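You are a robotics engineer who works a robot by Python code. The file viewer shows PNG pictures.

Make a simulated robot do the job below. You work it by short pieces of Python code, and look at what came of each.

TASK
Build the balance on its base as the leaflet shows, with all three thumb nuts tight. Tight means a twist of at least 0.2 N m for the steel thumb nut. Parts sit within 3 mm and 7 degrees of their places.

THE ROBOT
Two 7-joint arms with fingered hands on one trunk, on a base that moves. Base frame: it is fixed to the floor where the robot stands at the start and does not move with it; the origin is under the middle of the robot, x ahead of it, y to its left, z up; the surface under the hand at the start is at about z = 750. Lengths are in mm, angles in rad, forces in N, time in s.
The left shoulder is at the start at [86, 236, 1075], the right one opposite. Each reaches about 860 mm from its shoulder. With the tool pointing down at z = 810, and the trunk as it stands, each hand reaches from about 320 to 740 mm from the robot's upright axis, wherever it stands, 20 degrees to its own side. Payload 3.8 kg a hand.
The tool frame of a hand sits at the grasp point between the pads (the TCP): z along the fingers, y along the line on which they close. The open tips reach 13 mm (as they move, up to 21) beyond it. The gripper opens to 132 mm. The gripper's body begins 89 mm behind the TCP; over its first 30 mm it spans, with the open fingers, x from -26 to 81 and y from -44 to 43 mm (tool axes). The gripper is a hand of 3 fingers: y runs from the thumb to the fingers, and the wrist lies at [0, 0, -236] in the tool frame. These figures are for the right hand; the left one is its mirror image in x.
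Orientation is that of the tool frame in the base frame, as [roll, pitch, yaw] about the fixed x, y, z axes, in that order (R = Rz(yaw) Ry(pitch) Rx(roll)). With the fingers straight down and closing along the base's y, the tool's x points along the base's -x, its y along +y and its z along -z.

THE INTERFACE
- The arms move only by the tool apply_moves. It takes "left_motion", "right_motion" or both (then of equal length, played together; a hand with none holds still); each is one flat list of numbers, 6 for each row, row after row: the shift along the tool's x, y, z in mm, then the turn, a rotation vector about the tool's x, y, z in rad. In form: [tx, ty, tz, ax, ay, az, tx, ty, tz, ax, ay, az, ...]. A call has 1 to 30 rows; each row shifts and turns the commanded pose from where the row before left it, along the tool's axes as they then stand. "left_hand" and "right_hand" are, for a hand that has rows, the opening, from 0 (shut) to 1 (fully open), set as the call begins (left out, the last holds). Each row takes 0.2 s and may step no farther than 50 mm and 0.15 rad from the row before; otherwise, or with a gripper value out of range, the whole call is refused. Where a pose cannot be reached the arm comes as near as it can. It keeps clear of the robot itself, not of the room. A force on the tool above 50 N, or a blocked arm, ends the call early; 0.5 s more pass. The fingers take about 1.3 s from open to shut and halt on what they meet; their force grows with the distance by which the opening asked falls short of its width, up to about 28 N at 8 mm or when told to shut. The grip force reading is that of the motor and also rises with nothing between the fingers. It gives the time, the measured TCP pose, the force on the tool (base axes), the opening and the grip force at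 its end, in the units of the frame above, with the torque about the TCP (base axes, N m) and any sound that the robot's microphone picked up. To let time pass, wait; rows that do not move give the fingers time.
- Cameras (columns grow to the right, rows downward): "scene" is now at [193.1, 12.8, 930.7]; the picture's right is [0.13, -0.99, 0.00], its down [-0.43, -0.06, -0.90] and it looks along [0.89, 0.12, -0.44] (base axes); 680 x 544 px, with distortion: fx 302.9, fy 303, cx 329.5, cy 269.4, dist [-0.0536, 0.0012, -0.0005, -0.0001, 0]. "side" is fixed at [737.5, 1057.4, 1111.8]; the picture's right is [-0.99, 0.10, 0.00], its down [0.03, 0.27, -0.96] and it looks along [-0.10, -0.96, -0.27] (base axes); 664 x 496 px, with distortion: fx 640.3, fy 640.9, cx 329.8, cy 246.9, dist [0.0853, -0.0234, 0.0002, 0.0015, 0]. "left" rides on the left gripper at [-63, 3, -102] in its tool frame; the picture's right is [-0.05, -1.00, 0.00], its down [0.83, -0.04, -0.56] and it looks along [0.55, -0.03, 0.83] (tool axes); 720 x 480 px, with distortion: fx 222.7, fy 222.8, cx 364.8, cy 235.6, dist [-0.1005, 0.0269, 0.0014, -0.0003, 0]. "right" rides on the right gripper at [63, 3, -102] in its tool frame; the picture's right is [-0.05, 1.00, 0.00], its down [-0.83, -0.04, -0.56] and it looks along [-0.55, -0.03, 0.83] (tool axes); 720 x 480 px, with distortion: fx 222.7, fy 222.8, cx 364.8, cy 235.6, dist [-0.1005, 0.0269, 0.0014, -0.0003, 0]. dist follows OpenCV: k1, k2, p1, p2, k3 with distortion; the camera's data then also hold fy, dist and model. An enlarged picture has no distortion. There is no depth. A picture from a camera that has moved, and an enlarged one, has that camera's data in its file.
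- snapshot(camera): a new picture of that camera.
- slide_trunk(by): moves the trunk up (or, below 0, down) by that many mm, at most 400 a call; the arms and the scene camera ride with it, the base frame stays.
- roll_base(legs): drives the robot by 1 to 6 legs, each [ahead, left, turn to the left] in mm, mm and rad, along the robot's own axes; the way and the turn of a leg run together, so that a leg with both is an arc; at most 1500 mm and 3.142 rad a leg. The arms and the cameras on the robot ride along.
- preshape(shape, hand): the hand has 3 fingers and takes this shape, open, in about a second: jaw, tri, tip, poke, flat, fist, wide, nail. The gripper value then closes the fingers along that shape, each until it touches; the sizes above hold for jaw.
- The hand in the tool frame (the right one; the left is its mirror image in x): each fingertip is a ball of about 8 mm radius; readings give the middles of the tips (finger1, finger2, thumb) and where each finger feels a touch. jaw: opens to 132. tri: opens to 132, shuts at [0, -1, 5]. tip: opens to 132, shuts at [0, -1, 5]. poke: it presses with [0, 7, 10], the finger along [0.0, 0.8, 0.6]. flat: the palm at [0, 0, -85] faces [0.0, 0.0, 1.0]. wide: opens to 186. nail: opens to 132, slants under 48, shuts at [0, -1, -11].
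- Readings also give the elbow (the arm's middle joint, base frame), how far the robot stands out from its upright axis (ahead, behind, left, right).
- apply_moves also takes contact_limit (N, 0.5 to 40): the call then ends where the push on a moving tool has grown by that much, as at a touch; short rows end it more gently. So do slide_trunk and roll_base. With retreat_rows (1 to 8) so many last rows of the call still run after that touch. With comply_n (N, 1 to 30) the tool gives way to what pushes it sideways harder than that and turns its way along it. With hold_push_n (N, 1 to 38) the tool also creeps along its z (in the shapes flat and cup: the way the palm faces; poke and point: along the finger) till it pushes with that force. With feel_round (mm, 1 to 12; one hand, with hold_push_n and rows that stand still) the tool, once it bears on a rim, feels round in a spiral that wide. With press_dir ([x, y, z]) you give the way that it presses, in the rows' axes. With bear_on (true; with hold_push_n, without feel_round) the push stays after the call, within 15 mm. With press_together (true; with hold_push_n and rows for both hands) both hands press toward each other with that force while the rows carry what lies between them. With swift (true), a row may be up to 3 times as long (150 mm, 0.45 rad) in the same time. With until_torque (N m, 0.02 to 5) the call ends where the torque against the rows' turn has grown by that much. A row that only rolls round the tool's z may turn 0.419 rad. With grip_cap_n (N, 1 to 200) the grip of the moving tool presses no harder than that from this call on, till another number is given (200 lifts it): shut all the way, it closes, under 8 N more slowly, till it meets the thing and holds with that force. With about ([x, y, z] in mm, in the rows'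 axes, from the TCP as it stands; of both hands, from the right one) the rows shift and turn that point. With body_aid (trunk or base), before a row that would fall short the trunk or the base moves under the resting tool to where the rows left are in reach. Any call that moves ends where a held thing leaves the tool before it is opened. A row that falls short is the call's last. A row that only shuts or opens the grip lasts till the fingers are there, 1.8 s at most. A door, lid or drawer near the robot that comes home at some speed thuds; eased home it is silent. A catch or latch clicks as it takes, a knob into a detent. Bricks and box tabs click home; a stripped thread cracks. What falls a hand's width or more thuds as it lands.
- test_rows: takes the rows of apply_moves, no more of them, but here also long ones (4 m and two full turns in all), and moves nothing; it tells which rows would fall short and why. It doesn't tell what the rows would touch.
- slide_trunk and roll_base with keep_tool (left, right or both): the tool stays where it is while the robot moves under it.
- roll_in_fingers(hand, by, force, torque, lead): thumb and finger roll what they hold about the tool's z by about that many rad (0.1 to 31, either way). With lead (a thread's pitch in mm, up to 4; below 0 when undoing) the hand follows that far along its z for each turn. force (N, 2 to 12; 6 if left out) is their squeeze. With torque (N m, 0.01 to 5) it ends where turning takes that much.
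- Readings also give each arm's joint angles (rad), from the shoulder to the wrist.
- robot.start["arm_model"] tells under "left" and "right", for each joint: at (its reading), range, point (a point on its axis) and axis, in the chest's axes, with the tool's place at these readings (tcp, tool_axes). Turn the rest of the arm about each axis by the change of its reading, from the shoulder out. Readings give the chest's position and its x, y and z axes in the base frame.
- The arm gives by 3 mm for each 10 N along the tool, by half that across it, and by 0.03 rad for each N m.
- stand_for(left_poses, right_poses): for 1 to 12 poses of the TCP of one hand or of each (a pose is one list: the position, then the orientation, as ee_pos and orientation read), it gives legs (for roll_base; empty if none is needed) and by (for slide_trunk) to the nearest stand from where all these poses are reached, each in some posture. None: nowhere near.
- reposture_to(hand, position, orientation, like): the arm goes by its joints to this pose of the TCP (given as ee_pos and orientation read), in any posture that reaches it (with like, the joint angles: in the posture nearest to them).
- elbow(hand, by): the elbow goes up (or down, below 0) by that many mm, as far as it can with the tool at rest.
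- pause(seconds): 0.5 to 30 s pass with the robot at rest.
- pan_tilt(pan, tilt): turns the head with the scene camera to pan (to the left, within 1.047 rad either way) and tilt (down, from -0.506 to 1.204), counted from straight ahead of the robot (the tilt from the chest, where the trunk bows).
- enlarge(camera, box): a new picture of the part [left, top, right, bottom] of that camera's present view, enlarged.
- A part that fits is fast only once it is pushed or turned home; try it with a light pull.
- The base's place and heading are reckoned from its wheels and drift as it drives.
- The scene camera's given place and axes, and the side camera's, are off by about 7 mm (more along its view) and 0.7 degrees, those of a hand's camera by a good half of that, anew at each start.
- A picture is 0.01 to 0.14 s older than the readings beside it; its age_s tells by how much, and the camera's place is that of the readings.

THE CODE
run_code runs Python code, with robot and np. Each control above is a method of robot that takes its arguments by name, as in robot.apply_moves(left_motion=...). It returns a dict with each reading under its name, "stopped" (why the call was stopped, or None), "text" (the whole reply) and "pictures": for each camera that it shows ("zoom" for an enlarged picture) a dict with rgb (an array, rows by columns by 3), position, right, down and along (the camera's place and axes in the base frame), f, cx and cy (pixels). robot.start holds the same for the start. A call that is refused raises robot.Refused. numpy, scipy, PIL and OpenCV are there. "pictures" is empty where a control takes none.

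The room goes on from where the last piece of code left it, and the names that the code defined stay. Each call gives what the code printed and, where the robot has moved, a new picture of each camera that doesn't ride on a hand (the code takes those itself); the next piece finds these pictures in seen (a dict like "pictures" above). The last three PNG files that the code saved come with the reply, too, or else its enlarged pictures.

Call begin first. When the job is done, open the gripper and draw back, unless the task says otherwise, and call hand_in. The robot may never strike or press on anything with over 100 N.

Request:
begin()

```text
The code runs in /workdir/runs/start0.
clock: 0.0
left_ee_pos: [404.6, 252.8, 1003.9]
left_orientation: [-3.141, 0.002, 3.141]
left_force: [-0.4, 0.1, -0.3]
left_torque: [-0.01, 0.0, 0.0]
left_grip_width: 131.9
left_grip_force: 0.2
left_shape: jaw
left_fingertips: [[-12.1, 74.3, 4.7], [12.1, 73.9, 5.6], [-0.7, -74.4, 4.0]]
left_joint angles: [1.635, 1.379, -0.531, 2.101, -1.229, 2.011, -0.365]
left_elbow: [288.5, 486.8, 1104.2]
right_ee_pos: [360.6, -94.6, 1043.6]
right_orientation: [3.141, 0.0, 3.141]
right_force: [0.2, 0.4, 0.4]
right_torque: [0.01, 0.0, 0.04]
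right_grip_width: 131.7
right_grip_force: 0.1
right_shape: jaw
right_fingertips: [[11.5, 74.0, 5.9], [-12.4, 74.1, 5.5], [0.3, -75.3, 3.2]]
right_joint angles: [2.096, 0.99, -0.833, 2.091, 2.044, -1.929, 0.138]
right_elbow: [369.0, -369.9, 1162.0]
trunk travel left (down, up): [-375.0, 107.0]
robot x, y, heading: [-3.9, -0.2, 0.002]
stands out: [493.0, 280.0, 564.0, 441.0]
chest position: [40.7, -1.6, 1073.3]
chest axes: [[0.8929, 0.0, -0.4503], [0.0, 1.0, 0.0], [0.4503, 0.0, 0.8929]]
head pan, tilt: [0.129, 0.454]
at 0 s; pictures: scene, side
```

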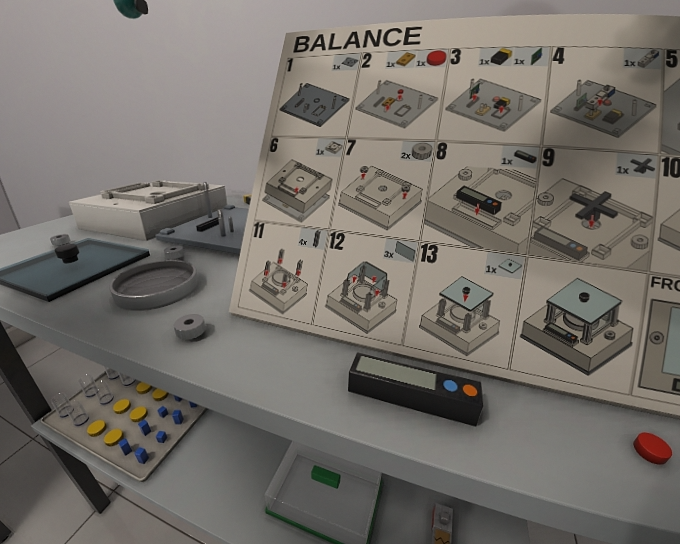

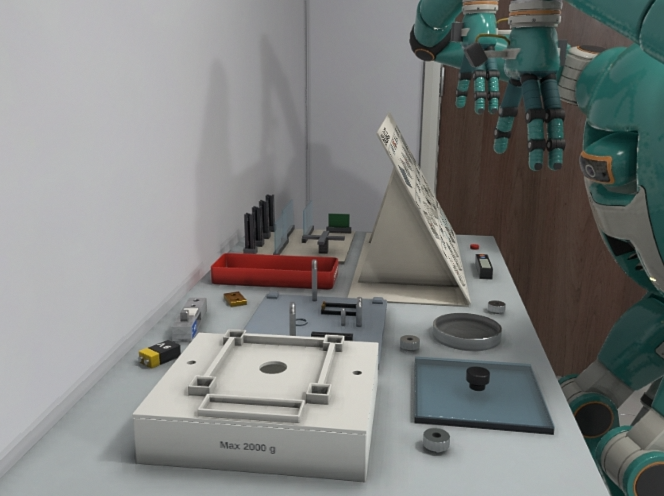

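```python
from PIL import Image
import os
def save(p,name): 
    Image.fromarray(p['rgb']).save(name)
print(robot.start.keys())
print(robot.start['arm_model'])
r=robot.enlarge(camera='scene',box=[270,20,480,160]); save(r['pictures']['zoom'],'a.png')
print({k:v for k,v in r['pictures']['zoom'].items() if k!='rgb'}, r['pictures']['zoom']['rgb'].shape)
r=robot.enlarge(camera='scene',box=[430,20,680,170]); save(r['pictures']['zoom'],'b.png')
r=robot.enlarge(camera='scene',box=[240,130,440,260]); save(r['pictures']['zoom'],'c.png')
```

```text
dict_keys(['stopped', 'text', 'clock', 'left_ee_pos', 'left_orientation', 'left_force', 'left_torque', 'left_grip_width', 'left_grip_force', 'left_shape', 'left_fingertips', 'left_joint angles', 'left_elbow', 'right_ee_pos', 'right_orientation', 'right_force', 'right_torque', 'right_grip_width', 'right_grip_force', 'right_shape', 'right_fingertips', 'right_joint angles', 'right_elbow', 'trunk travel left (down, up)', 'robot x, y, heading', 'stands out', 'chest position', 'chest axes', 'head pan, tilt', 'pictures', 'arm_model'])
{'left': {'at': [1.6359, 1.37794, -0.53075, 2.10207, -1.22836, 2.00992, -0.3639], 'range': [[-1.15192, 2.96706], [-0.40143, 2.56563], [-2.56563, 2.56563], [0.03491, 2.51327], [-2.86234, 2.86234], [-2.00713, 2.00713], [-3.00197, 3.00197]], 'point': [[20.0, 173.9, 0.0], [40.4, 236.5, 20.8], [86.0, 317.0, 48.8], [204.1, 490.4, 137.2], [231.1, 423.7, 206.3], [250.6, 252.5, 312.5], [275.3, 252.5, 263.4]], 'axis': [[0.0, -0.9553, -0.2955], [-0.065, -0.2949, 0.9533], [-0.4721, -0.8326, -0.2897], [0.7911, -0.2551, -0.556], [-0.0962, 0.8457, -0.5249], [0.8347, 0.3559, 0.4204], [-0.45, 0.0004, 0.8931]], 'slides': [False, False, False, False, False, False, False], 'tcp': [356.9, 252.5, 101.4], 'tool_axes': [[-0.8931, 0.0002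, -0.45], [0.0003, 1.0, -0.0003], [0.45, -0.0004, -0.8931]]}, 'right': {'at': [2.09579, 0.98873, -0.832, 2.09021, 2.04396, -1.92807, 0.13806], 'range': [[-1.15192, 2.96706], [-0.40143, 2.56563], [-2.56563, 2.56563], [0.03491, 2.51327], [-2.86234, 2.86234], [-2.00713, 2.00713], [-3.00197, 3.00197]], 'point': [[20.0, -173.9, 0.0], [37.7, -233.9, 29.3], [102.3, -281.5, 83.2], [255.1, -369.5, 227.1], [247.4, -282.2, 274.7], [192.5, -94.4, 326.4], [217.2, -94.4, 277.3]], 'axis': [[0.0, -0.9553, 0.2955], [0.5012, -0.2557, -0.8267], [0.6681, -0.4929, 0.5575], [-0.7409, -0.371, 0.5599], [-0.2716, 0.9279, 0.2554], [0.8844, 0.1359, 0.4465], [0.4505, 0.0008, -0.8928]], 'slides': [False, False, False, False, False, False, False], 'tcp': [298.9, -94.2, 115.4], 'tool_axes': [[-0.8928, 0.0018, -0.4505], [0.0012, 1.0, 0.0015], [0.4505, 0.0008, -0.8928]]}}
{'position': array([193.1,  12.8, 930.7]), 'right': array([ 0.1291, -0.9916,  0.    ]), 'down': array([-0.4342, -0.0565, -0.8991]), 'along': array([ 0.8915,  0.1161, -0.4378]), 'f': 932.4, 'cx': 190.6, 'cy': 847.3, 'age_s': 0.032} (545, 680, 3)
at 0 s; pictures: a.png, b.png, c.png
```

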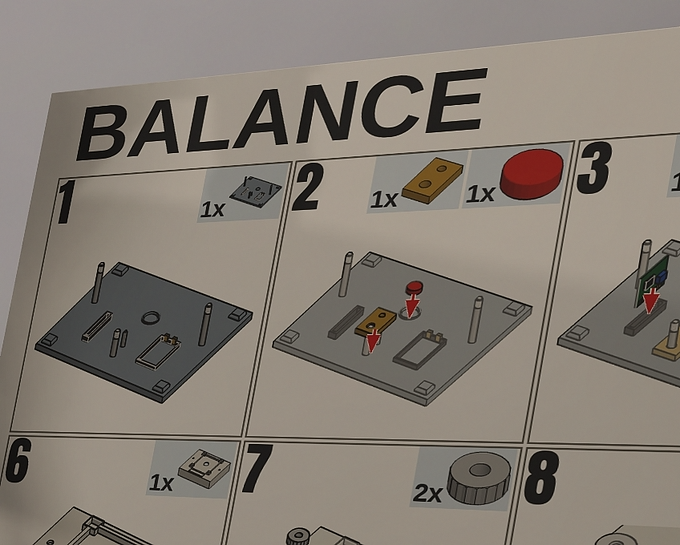

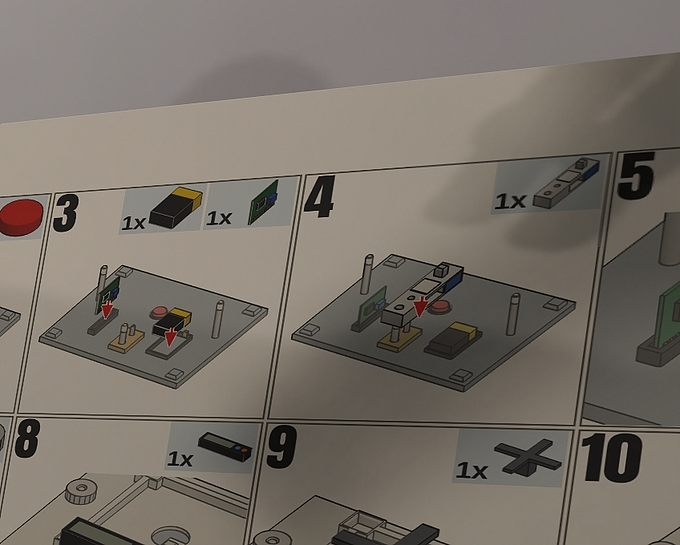

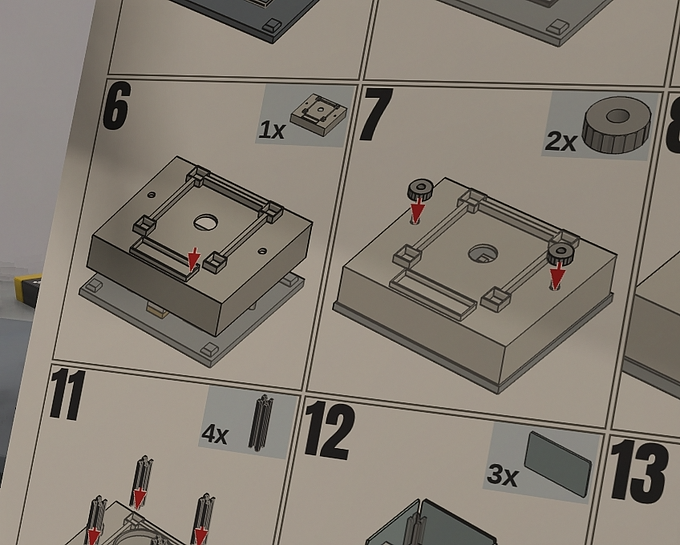

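```python
r=robot.pan_tilt(pan=-0.35,tilt=0.3)
print(r['text'])
r=robot.snapshot(camera='left'); save(r['pictures']['left'],'a.png')
r=robot.snapshot(camera='right'); save(r['pictures']['right'],'b.png')
```

```text
clock: 1.3
left_ee_pos: [404.6, 252.8, 1003.9]
left_orientation: [-3.141, 0.002, 3.141]
left_force: [0.4, 0.3, -0.4]
left_torque: [-0.03, 0.02, 0.01]
left_grip_width: 131.9
left_grip_force: 0.0
left_shape: jaw
left_fingertips: [[-12.1, 74.3, 4.7], [12.1, 73.9, 5.6], [-0.7, -74.4, 4.0]]
left_joint angles: [1.635, 1.379, -0.531, 2.101, -1.229, 2.011, -0.365]
left_elbow: [288.5, 486.8, 1104.2]
right_ee_pos: [360.6, -94.6, 1043.6]
right_orientation: [3.141, 0.0, 3.141]
right_force: [0.2, 0.0, -0.1]
right_torque: [0.0, 0.0, 0.02]
right_grip_width: 131.7
right_grip_force: 0.0
right_shape: jaw
right_fingertips: [[11.5, 74.0, 5.9], [-12.4, 74.1, 5.5], [0.3, -75.3, 3.2]]
right_joint angles: [2.096, 0.988, -0.833, 2.091, 2.044, -1.929, 0.138]
right_elbow: [369.0, -369.9, 1162.0]
trunk travel left (down, up): [-375.0, 107.0]
robot x, y, heading: [-3.9, -0.2, 0.002]
stands out: [493.0, 280.0, 564.0, 441.0]
chest position: [40.7, -1.6, 1073.3]
chest axes: [[0.8929, 0.0, -0.4503], [0.0, 1.0, 0.0], [0.4503, 0.0, 0.8929]]
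head pan, tilt: [-0.351, 0.302]
at 1 s; pictures: scene, side, a.png, b.png
```

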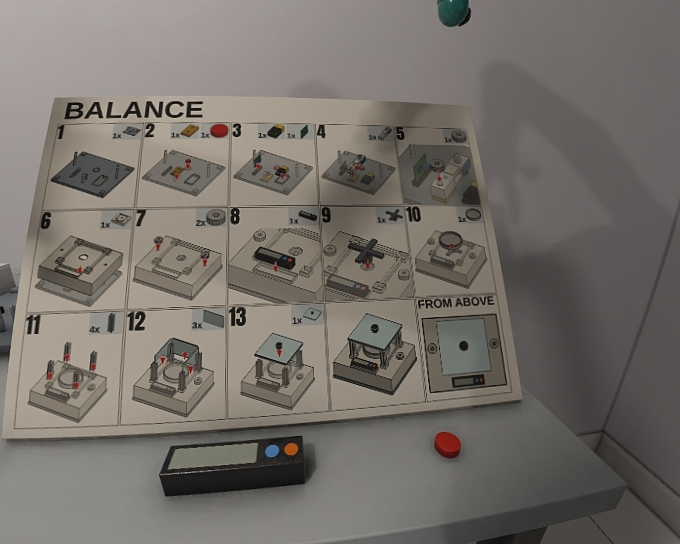

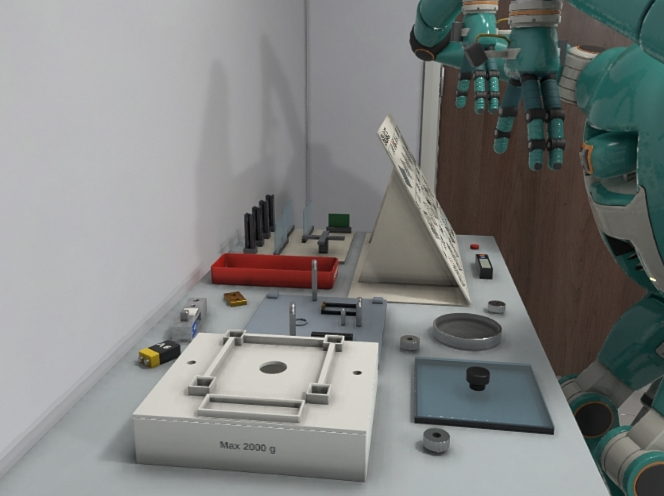

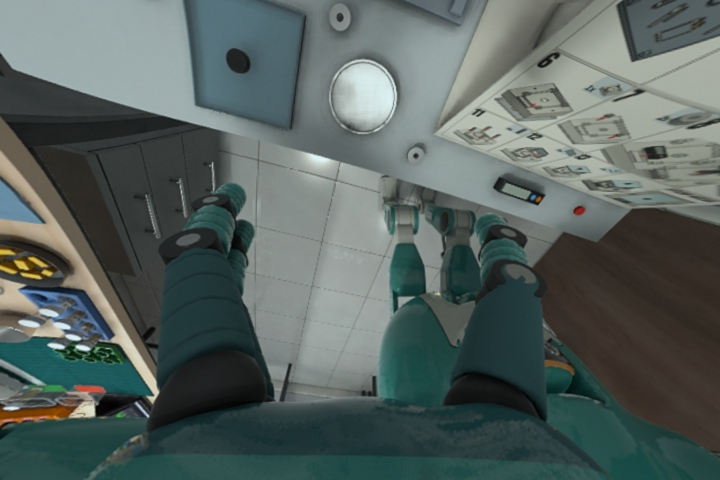

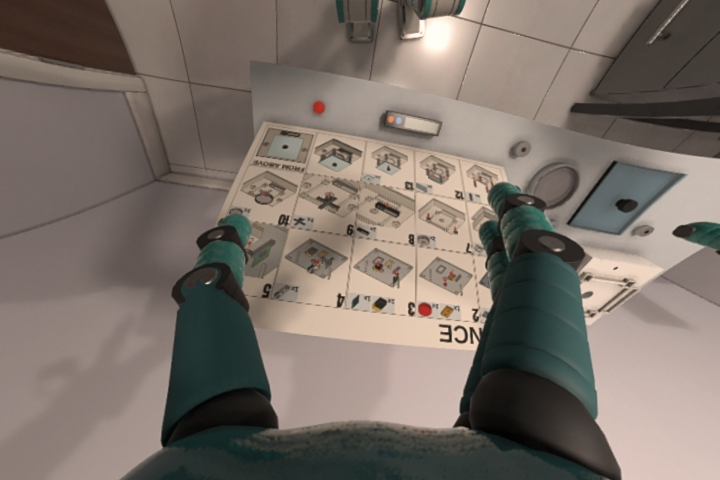

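```python
boxes={'p1':[45,118,145,210],'p2':[135,118,235,210],'p3':[225,118,325,210],'p4':[305,118,405,210],'p5':[385,118,485,210],
'p6':[25,205,135,315],'p7':[125,205,235,315],'p8':[222,203,328,310],'p9':[315,203,420,305],'p10':[400,203,500,300],
'p11':[10,308,130,432],'p12':[115,305,235,428],'p13':[222,300,335,420],'p14':[320,295,430,412],'p15':[410,290,520,405]}
P={}
for k,b in boxes.items():
    P[k]=robot.enlarge(camera='scene',box=b)['pictures']['zoom']
    save(P[k],k+'.png')
def mont(ks,name,cols=2):
    ims=[P[k]['rgb'] if isinstance(k,str) else k for k in ks]
    h=max(i.shape[0] for i in ims); w=max(i.shape[1] for i in ims)
    rows=(len(ims)+cols-1)//cols
    M=np.zeros((h*rows,w*cols,3),np.uint8)
    for n,i in enumerate(ims):
        M[(n//cols)*h:(n//cols)*h+i.shape[0],(n%cols)*w:(n%cols)*w+i.shape[1]]=i
    Image.fromarray(M).save(name)
mont(['p1','p2','p3','p4'],'a.png')
mont(['p5','p6','p7','p8'],'b.png')
mont(['p9','p10','p11','p12'],'c.png')
```

```text
at 1 s; pictures: a.png, b.png, c.png
```

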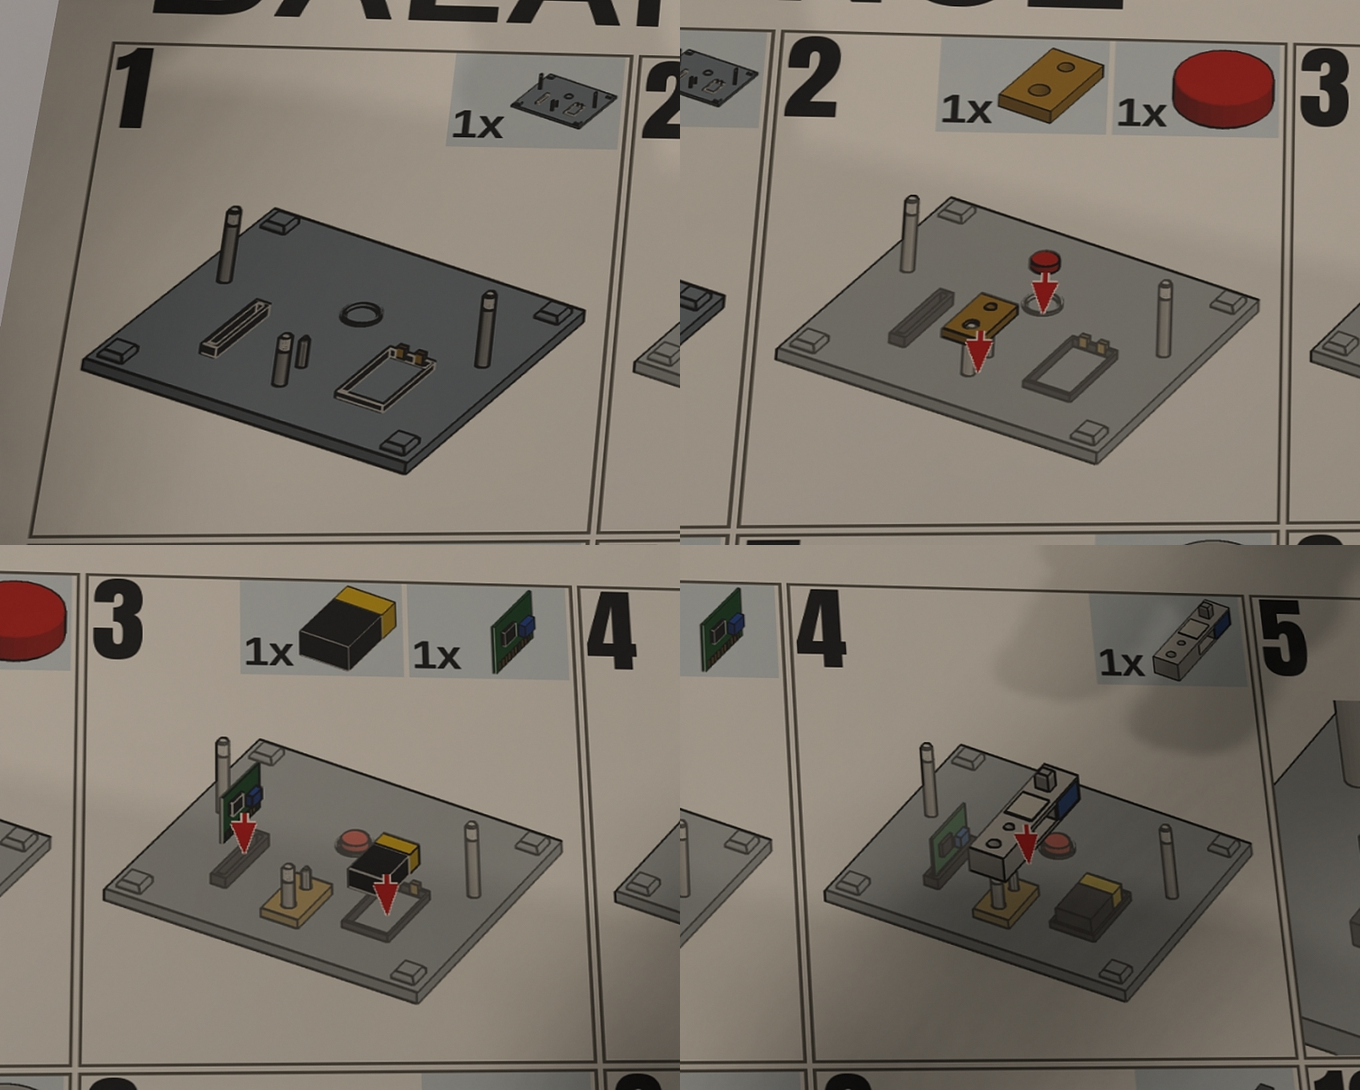

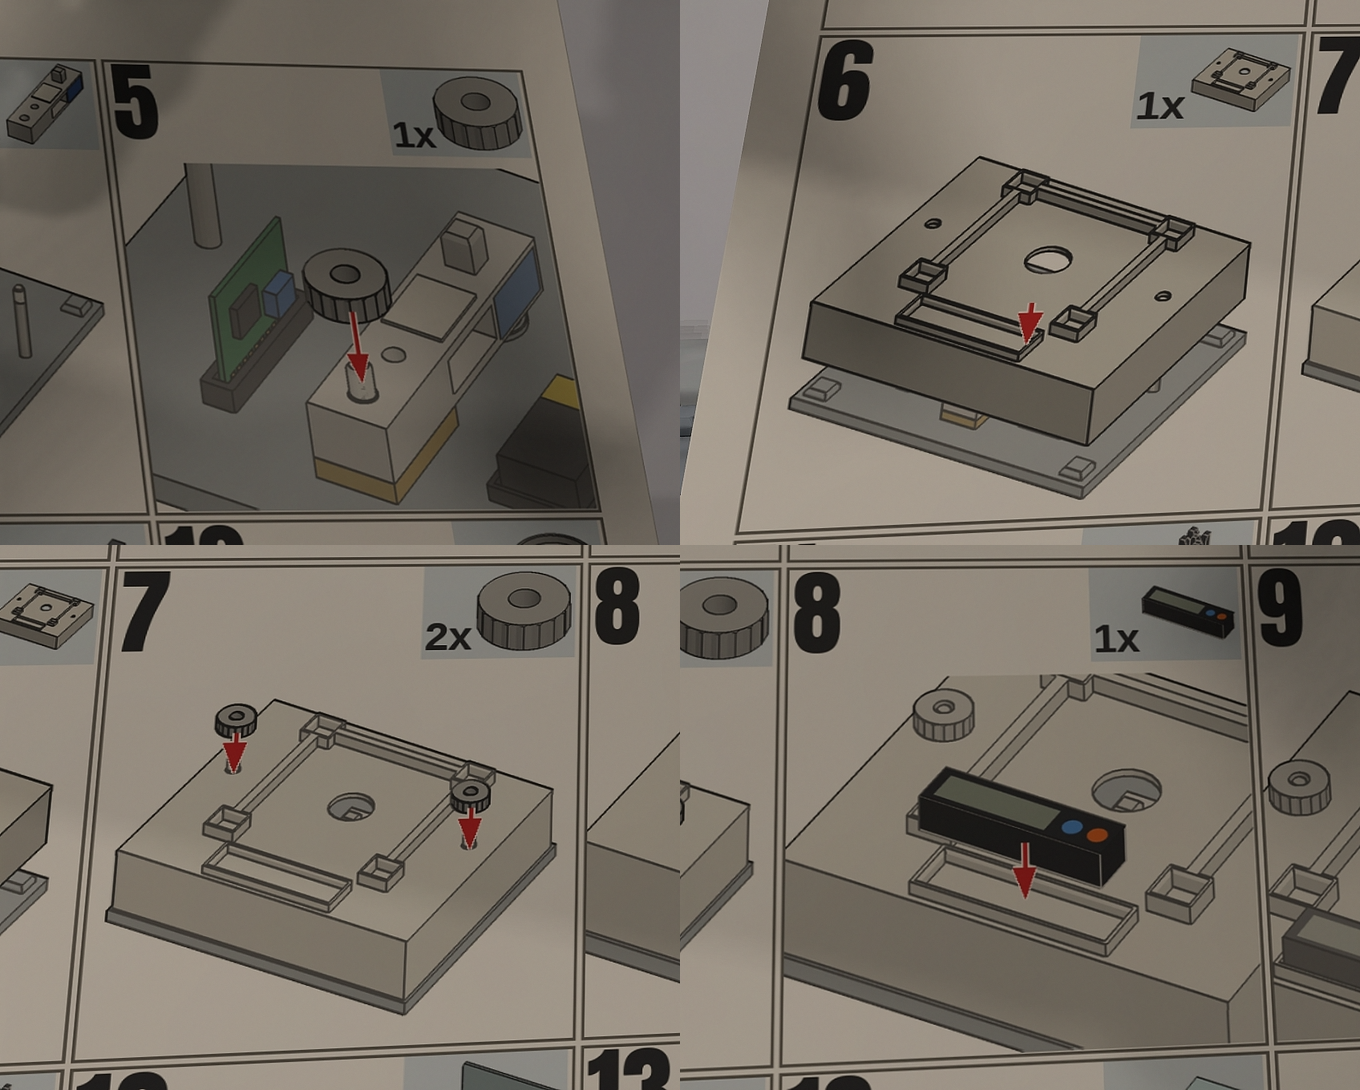

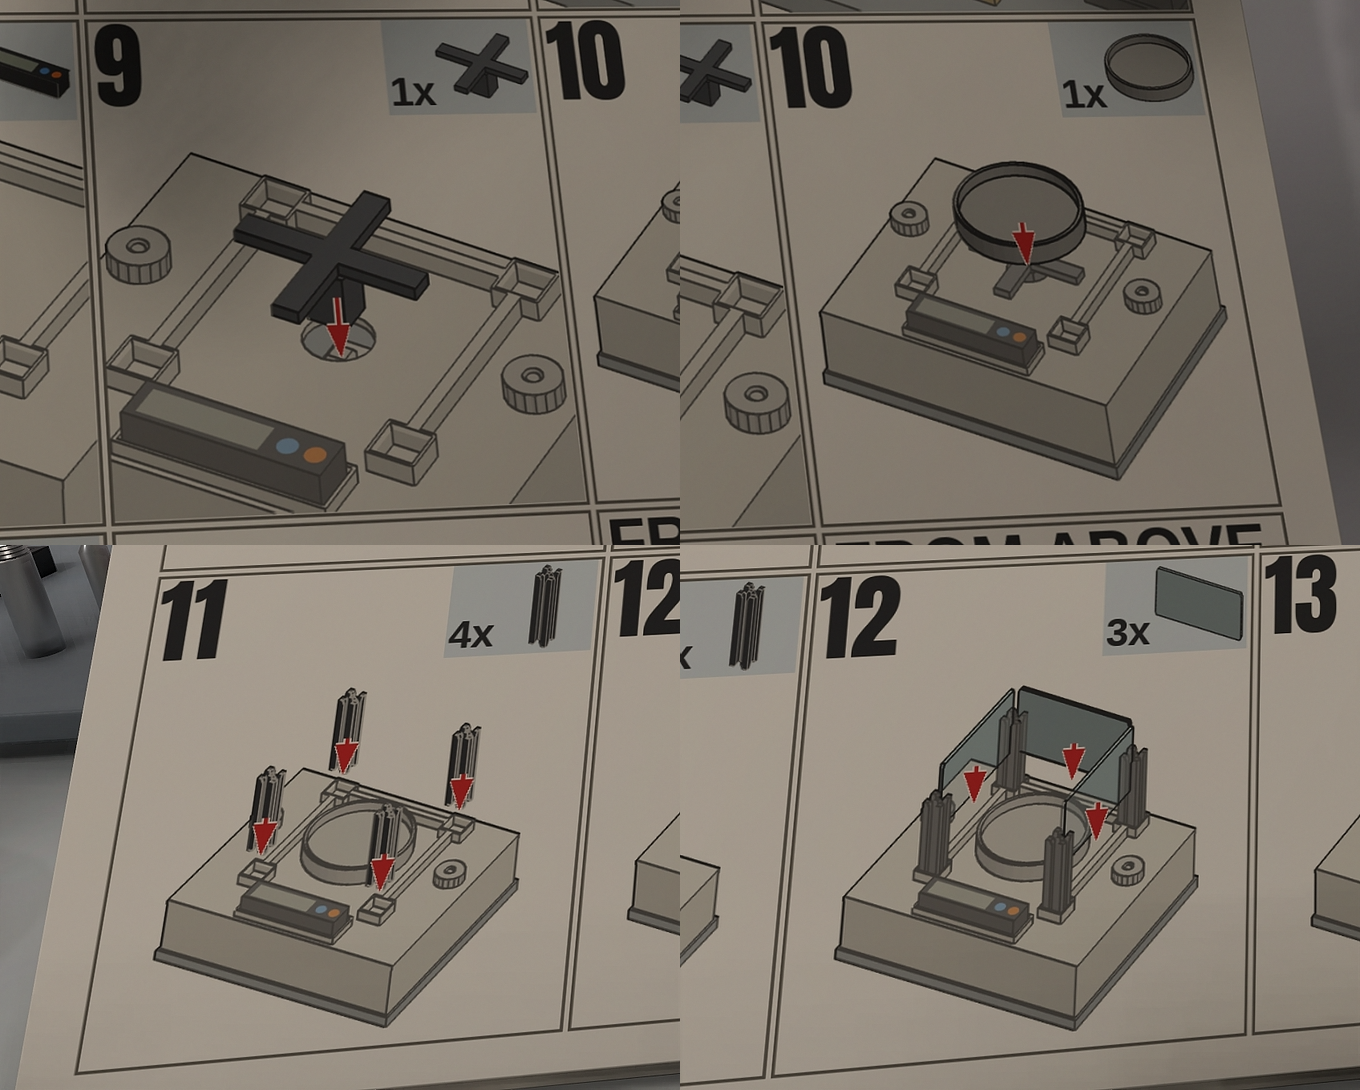

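```python
mont(['p13','p14','p15'],'a.png')
r=robot.enlarge(camera='side',box=[190,170,400,320]); save(r['pictures']['zoom'],'b.png')
r=robot.enlarge(camera='side',box=[120,260,400,480]); save(r['pictures']['zoom'],'c.png')
```

```text
at 1 s; pictures: a.png, b.png, c.png
```

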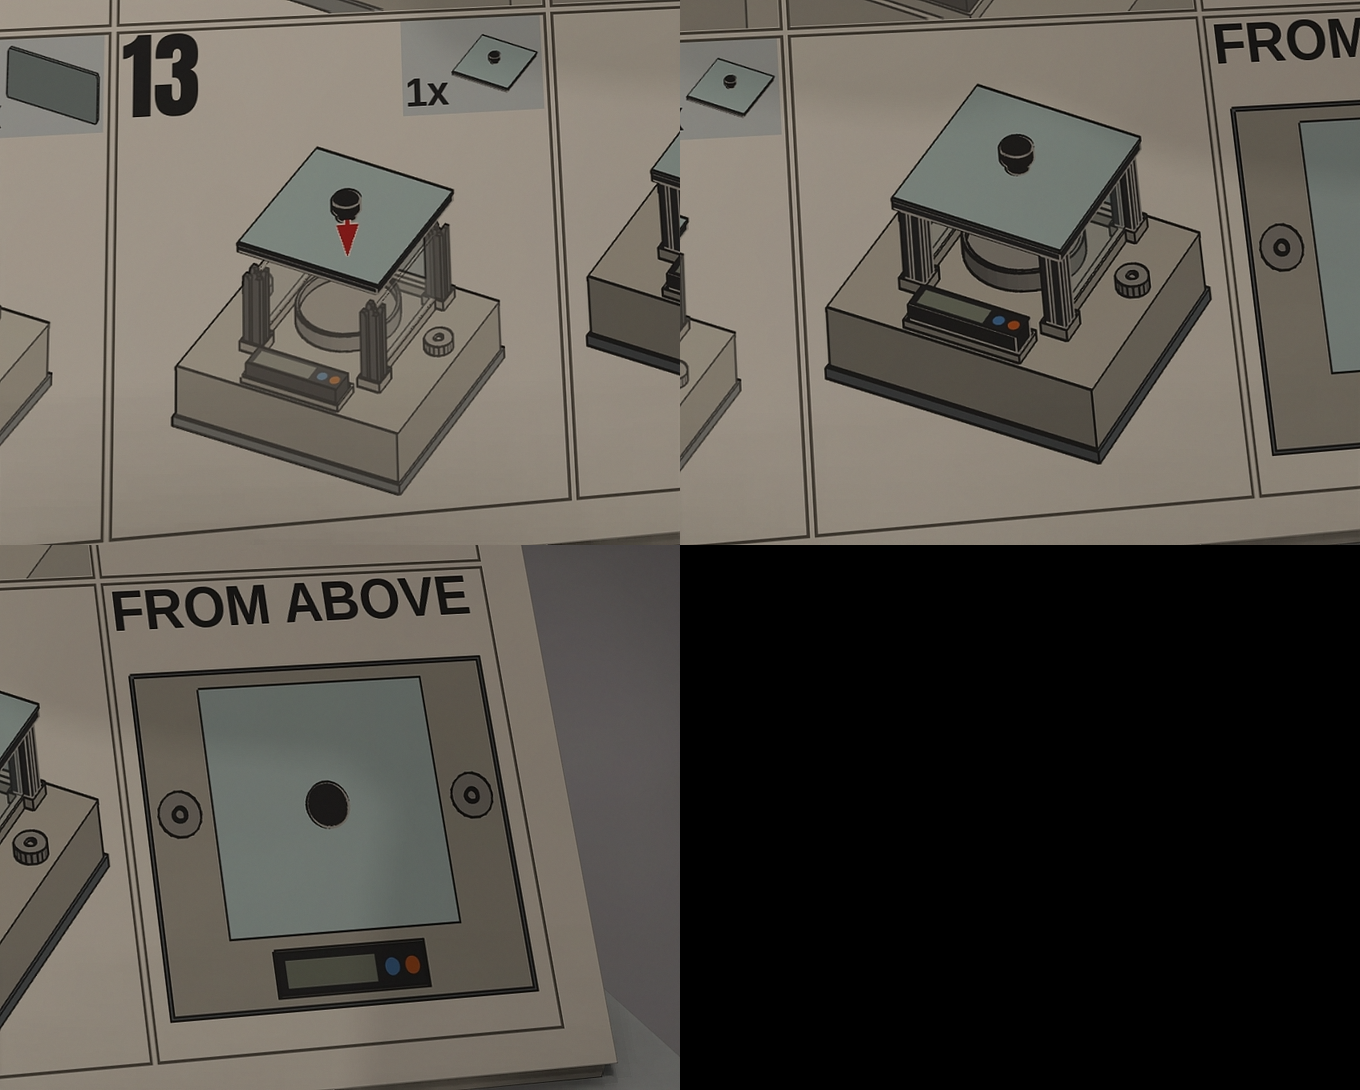

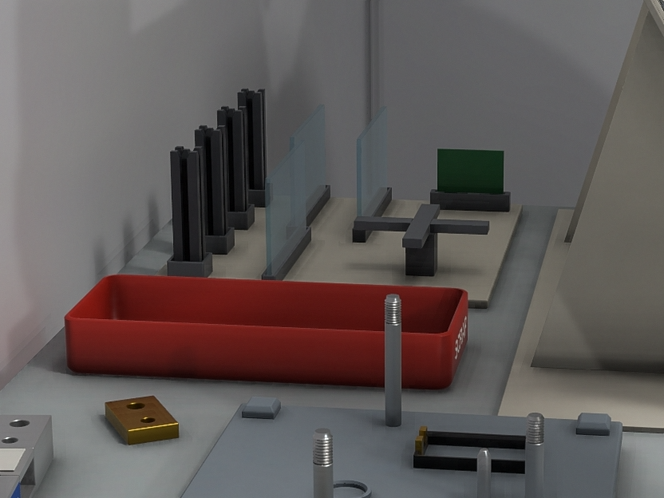

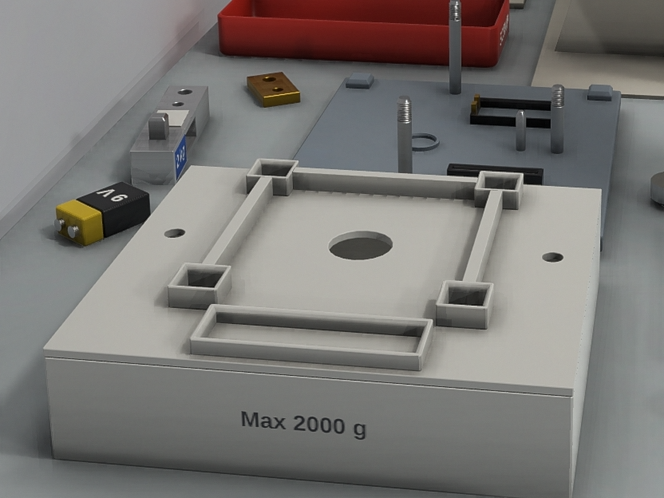

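```python
import cv2, time
from scipy.spatial.transform import Rotation as Rot
np.set_printoptions(precision=3,suppress=True,linewidth=160)
def cam_KD(p):
    K=np.array([[p['f'],0,p['cx']],[0,p.get('fy',p['f']),p['cy']],[0,0,1.]])
    D=np.array(p.get('dist',[0,0,0,0,0]),float)
    return K,D
def cam_R(p):
    return np.array([p['right'],p['down'],p['along']],float)
def ray(p,uv):
    K,D=cam_KD(p)
    n=cv2.undistortPointsIter(np.array(uv,float).reshape(-1,1,2),K,D,None,None,(3,100,1e-9)).reshape(-1,2)
    d=np.c_[n,np.ones(len(n))]@cam_R(p)
    d/=np.linalg.norm(d,axis=1)[:,None]
    return d
def onz(p,uv,z):
    d=ray(p,uv); o=np.array(p['position'],float)
    t=(z-o[2])/d[:,2]
    X=o+d*t[:,None]
    return X[0] if np.ndim(uv)==1 else X
def proj(p,X):
    K,D=cam_KD(p)
    X=np.array(X,float); one=X.ndim==1
    Xc=(X.reshape(-1,3)-np.array(p['position']))@cam_R(p).T
    x=Xc[:,0]/Xc[:,2]; y=Xc[:,1]/Xc[:,2]
    r2=x*x+y*y; k1,k2,p1,p2,k3=D
    rad=1+k1*r2+k2*r2**2+k3*r2**3
    xd=x*rad+2*p1*x*y+p2*(r2+2*x*x); yd=y*rad+p1*(r2+2*y*y)+2*p2*x*y
    uv=np.c_[K[0,0]*xd+K[0,2],K[1,1]*yd+K[1,2]]
    uv[Xc[:,2]<=1]=-1e4
    return uv[0] if one else uv
def tri(obs):
    A=np.zeros((3,3)); b=np.zeros(3); L=[]
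    for p,uv in obs:
        d=ray(p,uv)[0]; o=np.array(p['position'],float); M=np.eye(3)-np.outer(d,d); A+=M; b+=M@o; L.append((M,o))
    X=np.linalg.solve(A,b)
    return X,[round(float(np.linalg.norm(M@(X-o))),2) for M,o in L]
S=seen['side']; C0=robot.start['pictures']['scene']; C1=seen['scene']
print({k:v for k,v in S.items() if k!='rgb'})
# red disc
print(tri([(S,(474,246)),(C1,(447,442))]))
print(tri([(C0,(653,445)),(C1,(447,442))]))
print(tri([(S,(497,303)),(C0,(189,321))]))
print(tri([(S,(477,371)),(C0,(66,245))]))
for n,uv in dict(fr=(495,236),fl=(590,496),br=(235,236),bl=(0,478),base1=(270,295),base2=(386,299),hs1=(135,462),hs2=(365,479),cross=(324,250),post=(250,255),post4=(270,236),pcb=(340,232),brass=(235,300),lc=(190,320),bat=(160,358)).items():
    print(n,onz(S,uv,750))
```

```text
{'position': array([ 737.5, 1057.4, 1111.8]), 'right': array([-0.995,  0.103,  0.   ]), 'down': array([ 0.028,  0.271, -0.962]), 'along': array([-0.1  , -0.957, -0.273]), 'f': 640.3, 'cx': 329.8, 'cy': 246.9, 'fy': 640.9, 'dist': array([ 0.085, -0.023,  0.   ,  0.002,  0.   ]), 'model': 'radial', 'age_s': 0.098}
(array([ 316.201, -172.095,  757.833]), [4.17, 4.17])
(array([ 331.195, -185.663,  745.388]), [1.56, 1.56])
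(array([395.3  , 171.215, 766.668]), [5.06, 5.06])
(array([510.936, 421.43 , 784.775]), [5.12, 5.12])
fr [ 237.174 -260.767  750.   ]
fl [463.606 596.103 750.   ]
br [ 803.921 -320.092  750.   ]
bl [980.247 515.985 750.   ]
base1 [732.713  65.198 750.   ]
base2 [547.462 103.054 750.   ]
hs1 [864.951 507.407 750.   ]
hs2 [653.54  556.925 750.   ]
cross [ 619.721 -189.461  750.   ]
post [ 768.872 -169.17   750.   ]
post4 [ 727.457 -312.217  750.   ]
pcb [ 569.989 -331.189  750.   ]
brass [788.658  82.428 750.   ]
lc [851.104 159.29  750.   ]
bat [875.561 283.762 750.   ]
at 1 s; pictures: none, as the robot has not moved
```

```python
r=robot.pan_tilt(pan=0.7,tilt=0.45)
C2=robot.snapshot(camera='scene')['pictures']['scene']; save(C2,'a.png')
r=robot.pan_tilt(pan=0.2,tilt=1.15)
C3=robot.snapshot(camera='scene')['pictures']['scene']; save(C3,'b.png')
r=robot.pan_tilt(pan=1.04,tilt=0.8)
print(tri([(S,(386,116)),(C0,(287,32)),(C1,(54,97))]))
print(tri([(C0,(229,314)),(S,(470,304))]))
```

```text
(array([ 557.514,  103.613, 1025.724]), [12.89, 8.0, 4.91])
(array([426.971, 146.884, 756.372]), [3.68, 3.68])
at 6 s; pictures: scene, side, a.png, b.png
```

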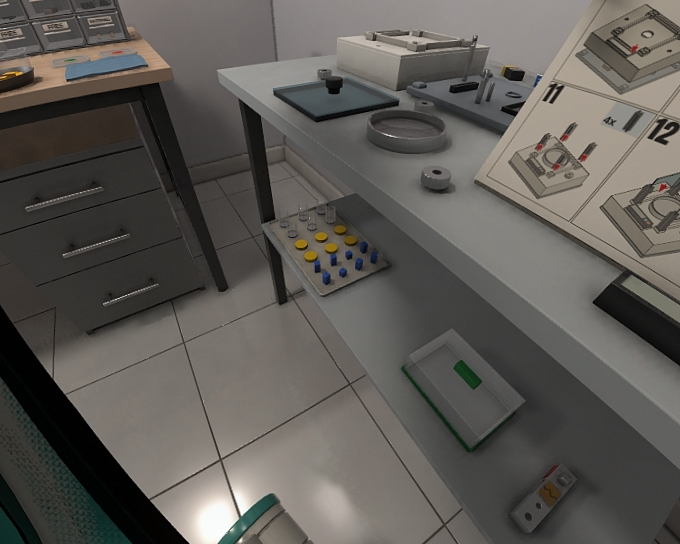

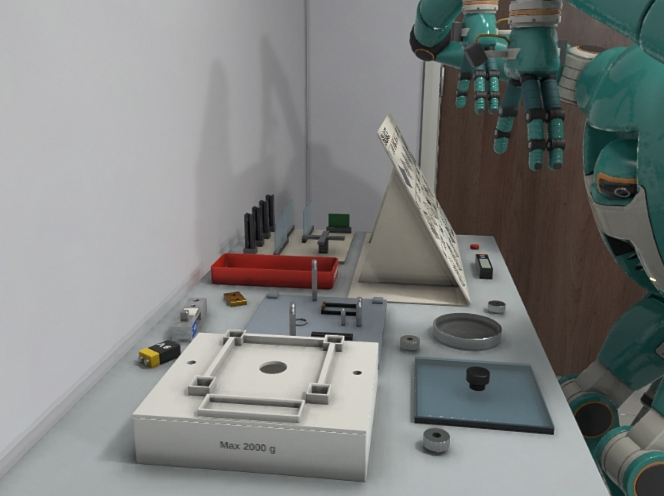

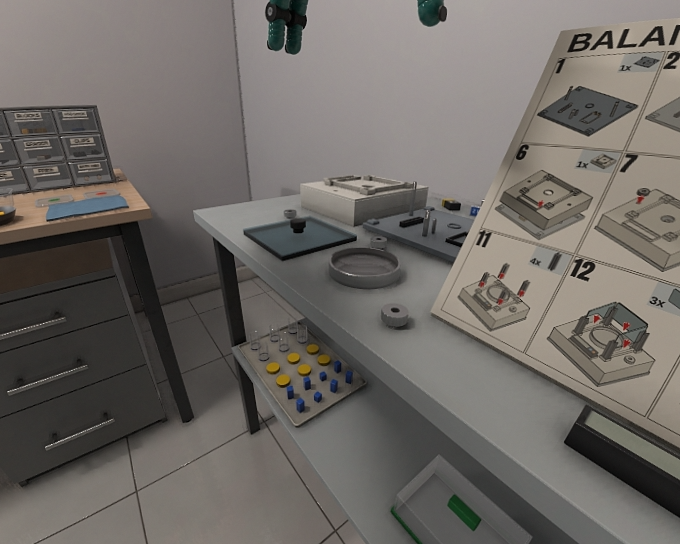

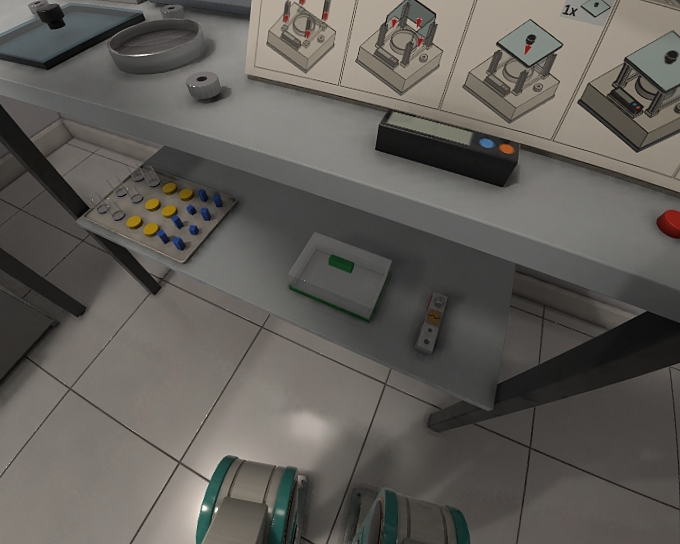

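```python
import pickle
st=dict(r)
def upd(r):
    global st
    for k,v in r.items():
        if k not in('pictures',): st[k]=v
    return r
def pose(h):
    return np.array(st[h+'_ee_pos'],float), Rot.from_euler('xyz',st[h+'_orientation']).as_matrix()
def Rz(a): return Rot.from_euler('z',a).as_matrix()
RD0=np.diag([-1.,1,-1])
def Rdown(yaw): return Rz(yaw)@RD0
def yawof(R): return float(np.arctan2(-R[0,1],R[1,1]))
def rows_between(p0,R0,p1,R1,step=30,astep=0.12,n=None):
    d=np.array(p1,float)-p0; rv=Rot.from_matrix(R0.T@R1).as_rotvec()
    if n is None: n=int(max(1,np.ceil(np.linalg.norm(d)/step),np.ceil(np.linalg.norm(rv)/astep)))
    rows=[]; R=R0.copy(); dR=Rot.from_rotvec(rv/n).as_matrix()
    for i in range(n):
        rows.append(list(R.T@(d/n))+list(rv/n)); R=R@dR
    return rows
def flat(rows): return [float(x) for r in rows for x in r]
def brief(h,r=None):
    p,R=pose(h)
    tilt=np.degrees(np.arccos(np.clip(-R[2,2],-1,1)))
    s=f"{h} p={np.round(p,1)} yaw={np.degrees(yawof(R)):.1f} tilt={tilt:.1f} F={st[h+'_force']} T={st[h+'_torque']} w={st[h+'_grip_width']} gf={st[h+'_grip_force']}"
    if r is not None and r.get('stopped'): s+=' STOP:'+str(r['stopped'])
    print(s)
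def extra(r):
    # lines of the reply that are no standard readings
    std=('clock','left_ee','left_ori','left_force','left_torque','left_grip','left_shape','left_fingertips','left_joint','left_elbow','right_ee','right_ori','right_force','right_torque','right_grip','right_shape','right_fingertips','right_joint','right_elbow','trunk travel','robot x','stands out','chest','head pan')
    L=[l for l in r['text'].split('\n') if l.strip() and not l.startswith(std)]
    if L: print('   >>',' | '.join(L))
def am(h,rows,grip=None,quiet=False,**kw):
    a={h+'_motion':flat(rows)}
    if grip is not None: a[h+'_hand']=float(grip)
    r=upd(robot.apply_moves(**a,**kw))
    if not quiet: brief(h,r); extra(r)
    return r
def test(h,p1,R1=None):
    p0,R0=pose(h)
    if R1 is None: R1=R0
    rows=rows_between(p0,R0,p1,R1,50,0.15)
    if len(rows)>30: rows=rows_between(p0,R0,p1,R1,n=30)
    r=robot.test_rows(**{h+'_motion':flat(rows)})
    return r
r=test('left',[600,280,1000]); print(r.keys()); print(r['text'])
r=test('left',[750,280,900]);print(r['text'])
```

```text
dict_keys(['stopped', 'text', 'every row is in reach', 'left fingertips at the last pose, as now bent (base frame)', 'pictures'])
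every row is in reach
left fingertips at the last pose, as now bent (base frame): [[613.0, 354.0, 995.0], [589.0, 354.0, 995.0], [601.0, 205.0, 996.0]]
left hand would fall short: row 8 (row 8: the arm is stretched; short by 47.0 mm and 0.0 rad; no clear posture reaches the last pose from here; it does with the base 100.0 mm ahead and 0.0 to the left; it does with the tool turned by [0.0, -0.524, 0.0] rad about the base axes; with body_aid the robot looks for a place from which the rows are in reach)
left fingertips at the last pose, as now bent (base frame): [[762.0, 354.0, 894.0], [738.0, 354.0, 894.0], [750.0, 205.0, 895.0]]
at 6 s; pictures: scene, side
```

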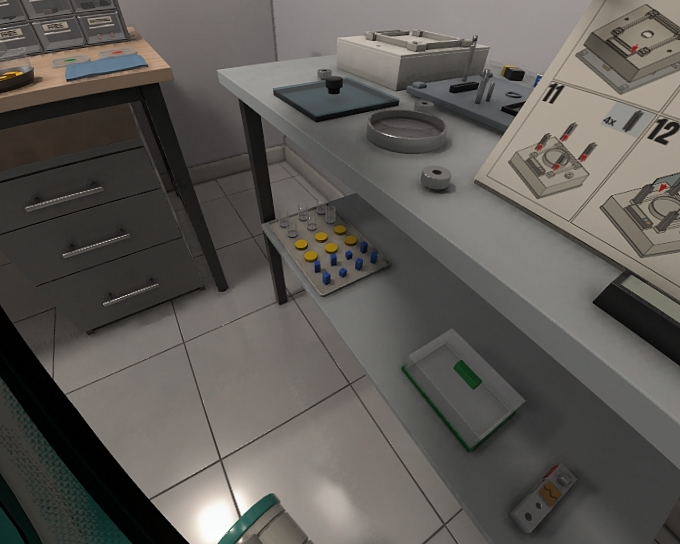

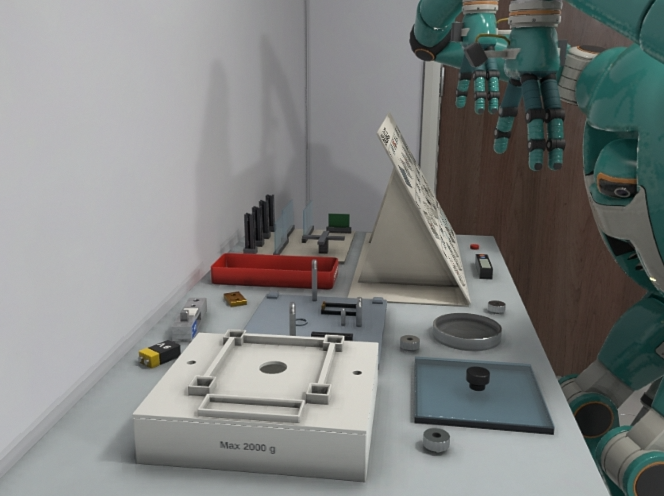

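```python
def Ry(a): return Rot.from_euler('y',a).as_matrix()
def Rx(a): return Rot.from_euler('x',a).as_matrix()
def go(h,p1,R1=None,step=30,astep=0.12,grip=None,check=True,quiet=False,**kw):
    p0,R0=pose(h)
    if R1 is None: R1=R0
    rows=rows_between(p0,R0,p1,R1,step,astep)
    if check:
        t=robot.test_rows(**{h+'_motion':flat(rows if len(rows)<=30 else rows_between(p0,R0,p1,R1,n=30))})
        if 'every row is in reach' not in t['text']:
            raise RuntimeError('NOT IN REACH: '+t['text'].split('\n')[0])
    for i in range(0,len(rows),30):
        r=am(h,rows[i:i+30],grip=grip if i==0 else None,quiet=True,**kw)
        if r['stopped']: break
    if not quiet or r['stopped']: brief(h,r); extra(r)
    return r
def snap(h,name=None):
    r=robot.snapshot(camera=h); p=r['pictures'][h]
    if h in('left','right'): p['tcp']=pose(h); p['hand']=h
    if name: save(p,name)
    return p
go('left',[690,300,1000],Ry(-0.5)@RD0)
L1=snap('left','a.png')
print({k:v for k,v in L1.items() if k!='rgb'})
r=robot.enlarge(camera='left',box=[180,60,540,300]); save(r['pictures']['zoom'],'b.png'); print(r['text']); print({k:v for k,v in r['pictures']['zoom'].items() if k!='rgb'})
```

```text
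left p=[689.5 298.4 999.8] yaw=-0.0 tilt=28.4 F=[0.2, 0.4, 0.5] T=[0.02, 0.01, -0.02] w=131.9 gf=0.1
   >> left joints allow a turn about the tool's z of: [1.92, -4.363]
{'position': array([ 696.9,  300.8, 1120.2]), 'right': array([ 0.047, -0.999,  0.02 ]), 'down': array([-0.995, -0.045,  0.093]), 'along': array([-0.092, -0.025, -0.996]), 'f': 222.7, 'cx': 364.8, 'cy': 235.6, 'fy': 222.8, 'dist': array([-0.101,  0.027,  0.001, -0.   ,  0.   ]), 'model': 'radial', 'age_s': 0.03, 'tcp': (array([689.5, 298.4, 999.8]), array([[-0.879,  0.   ,  0.476],
       [ 0.002,  1.   ,  0.003],
       [-0.476,  0.004, -0.879]])), 'hand': 'left'}
1.81 times; it has an f, cx and cy of its own
{'position': array([ 696.9,  300.8, 1120.2]), 'right': array([ 0.047, -0.999,  0.02 ]), 'down': array([-0.995, -0.045,  0.093]), 'along': array([-0.092, -0.025, -0.996]), 'f': 403.7, 'cx': 369.4, 'cy': 354.8, 'age_s': 0.03}
at 8 s; pictures: scene, side, a.png, b.png
```

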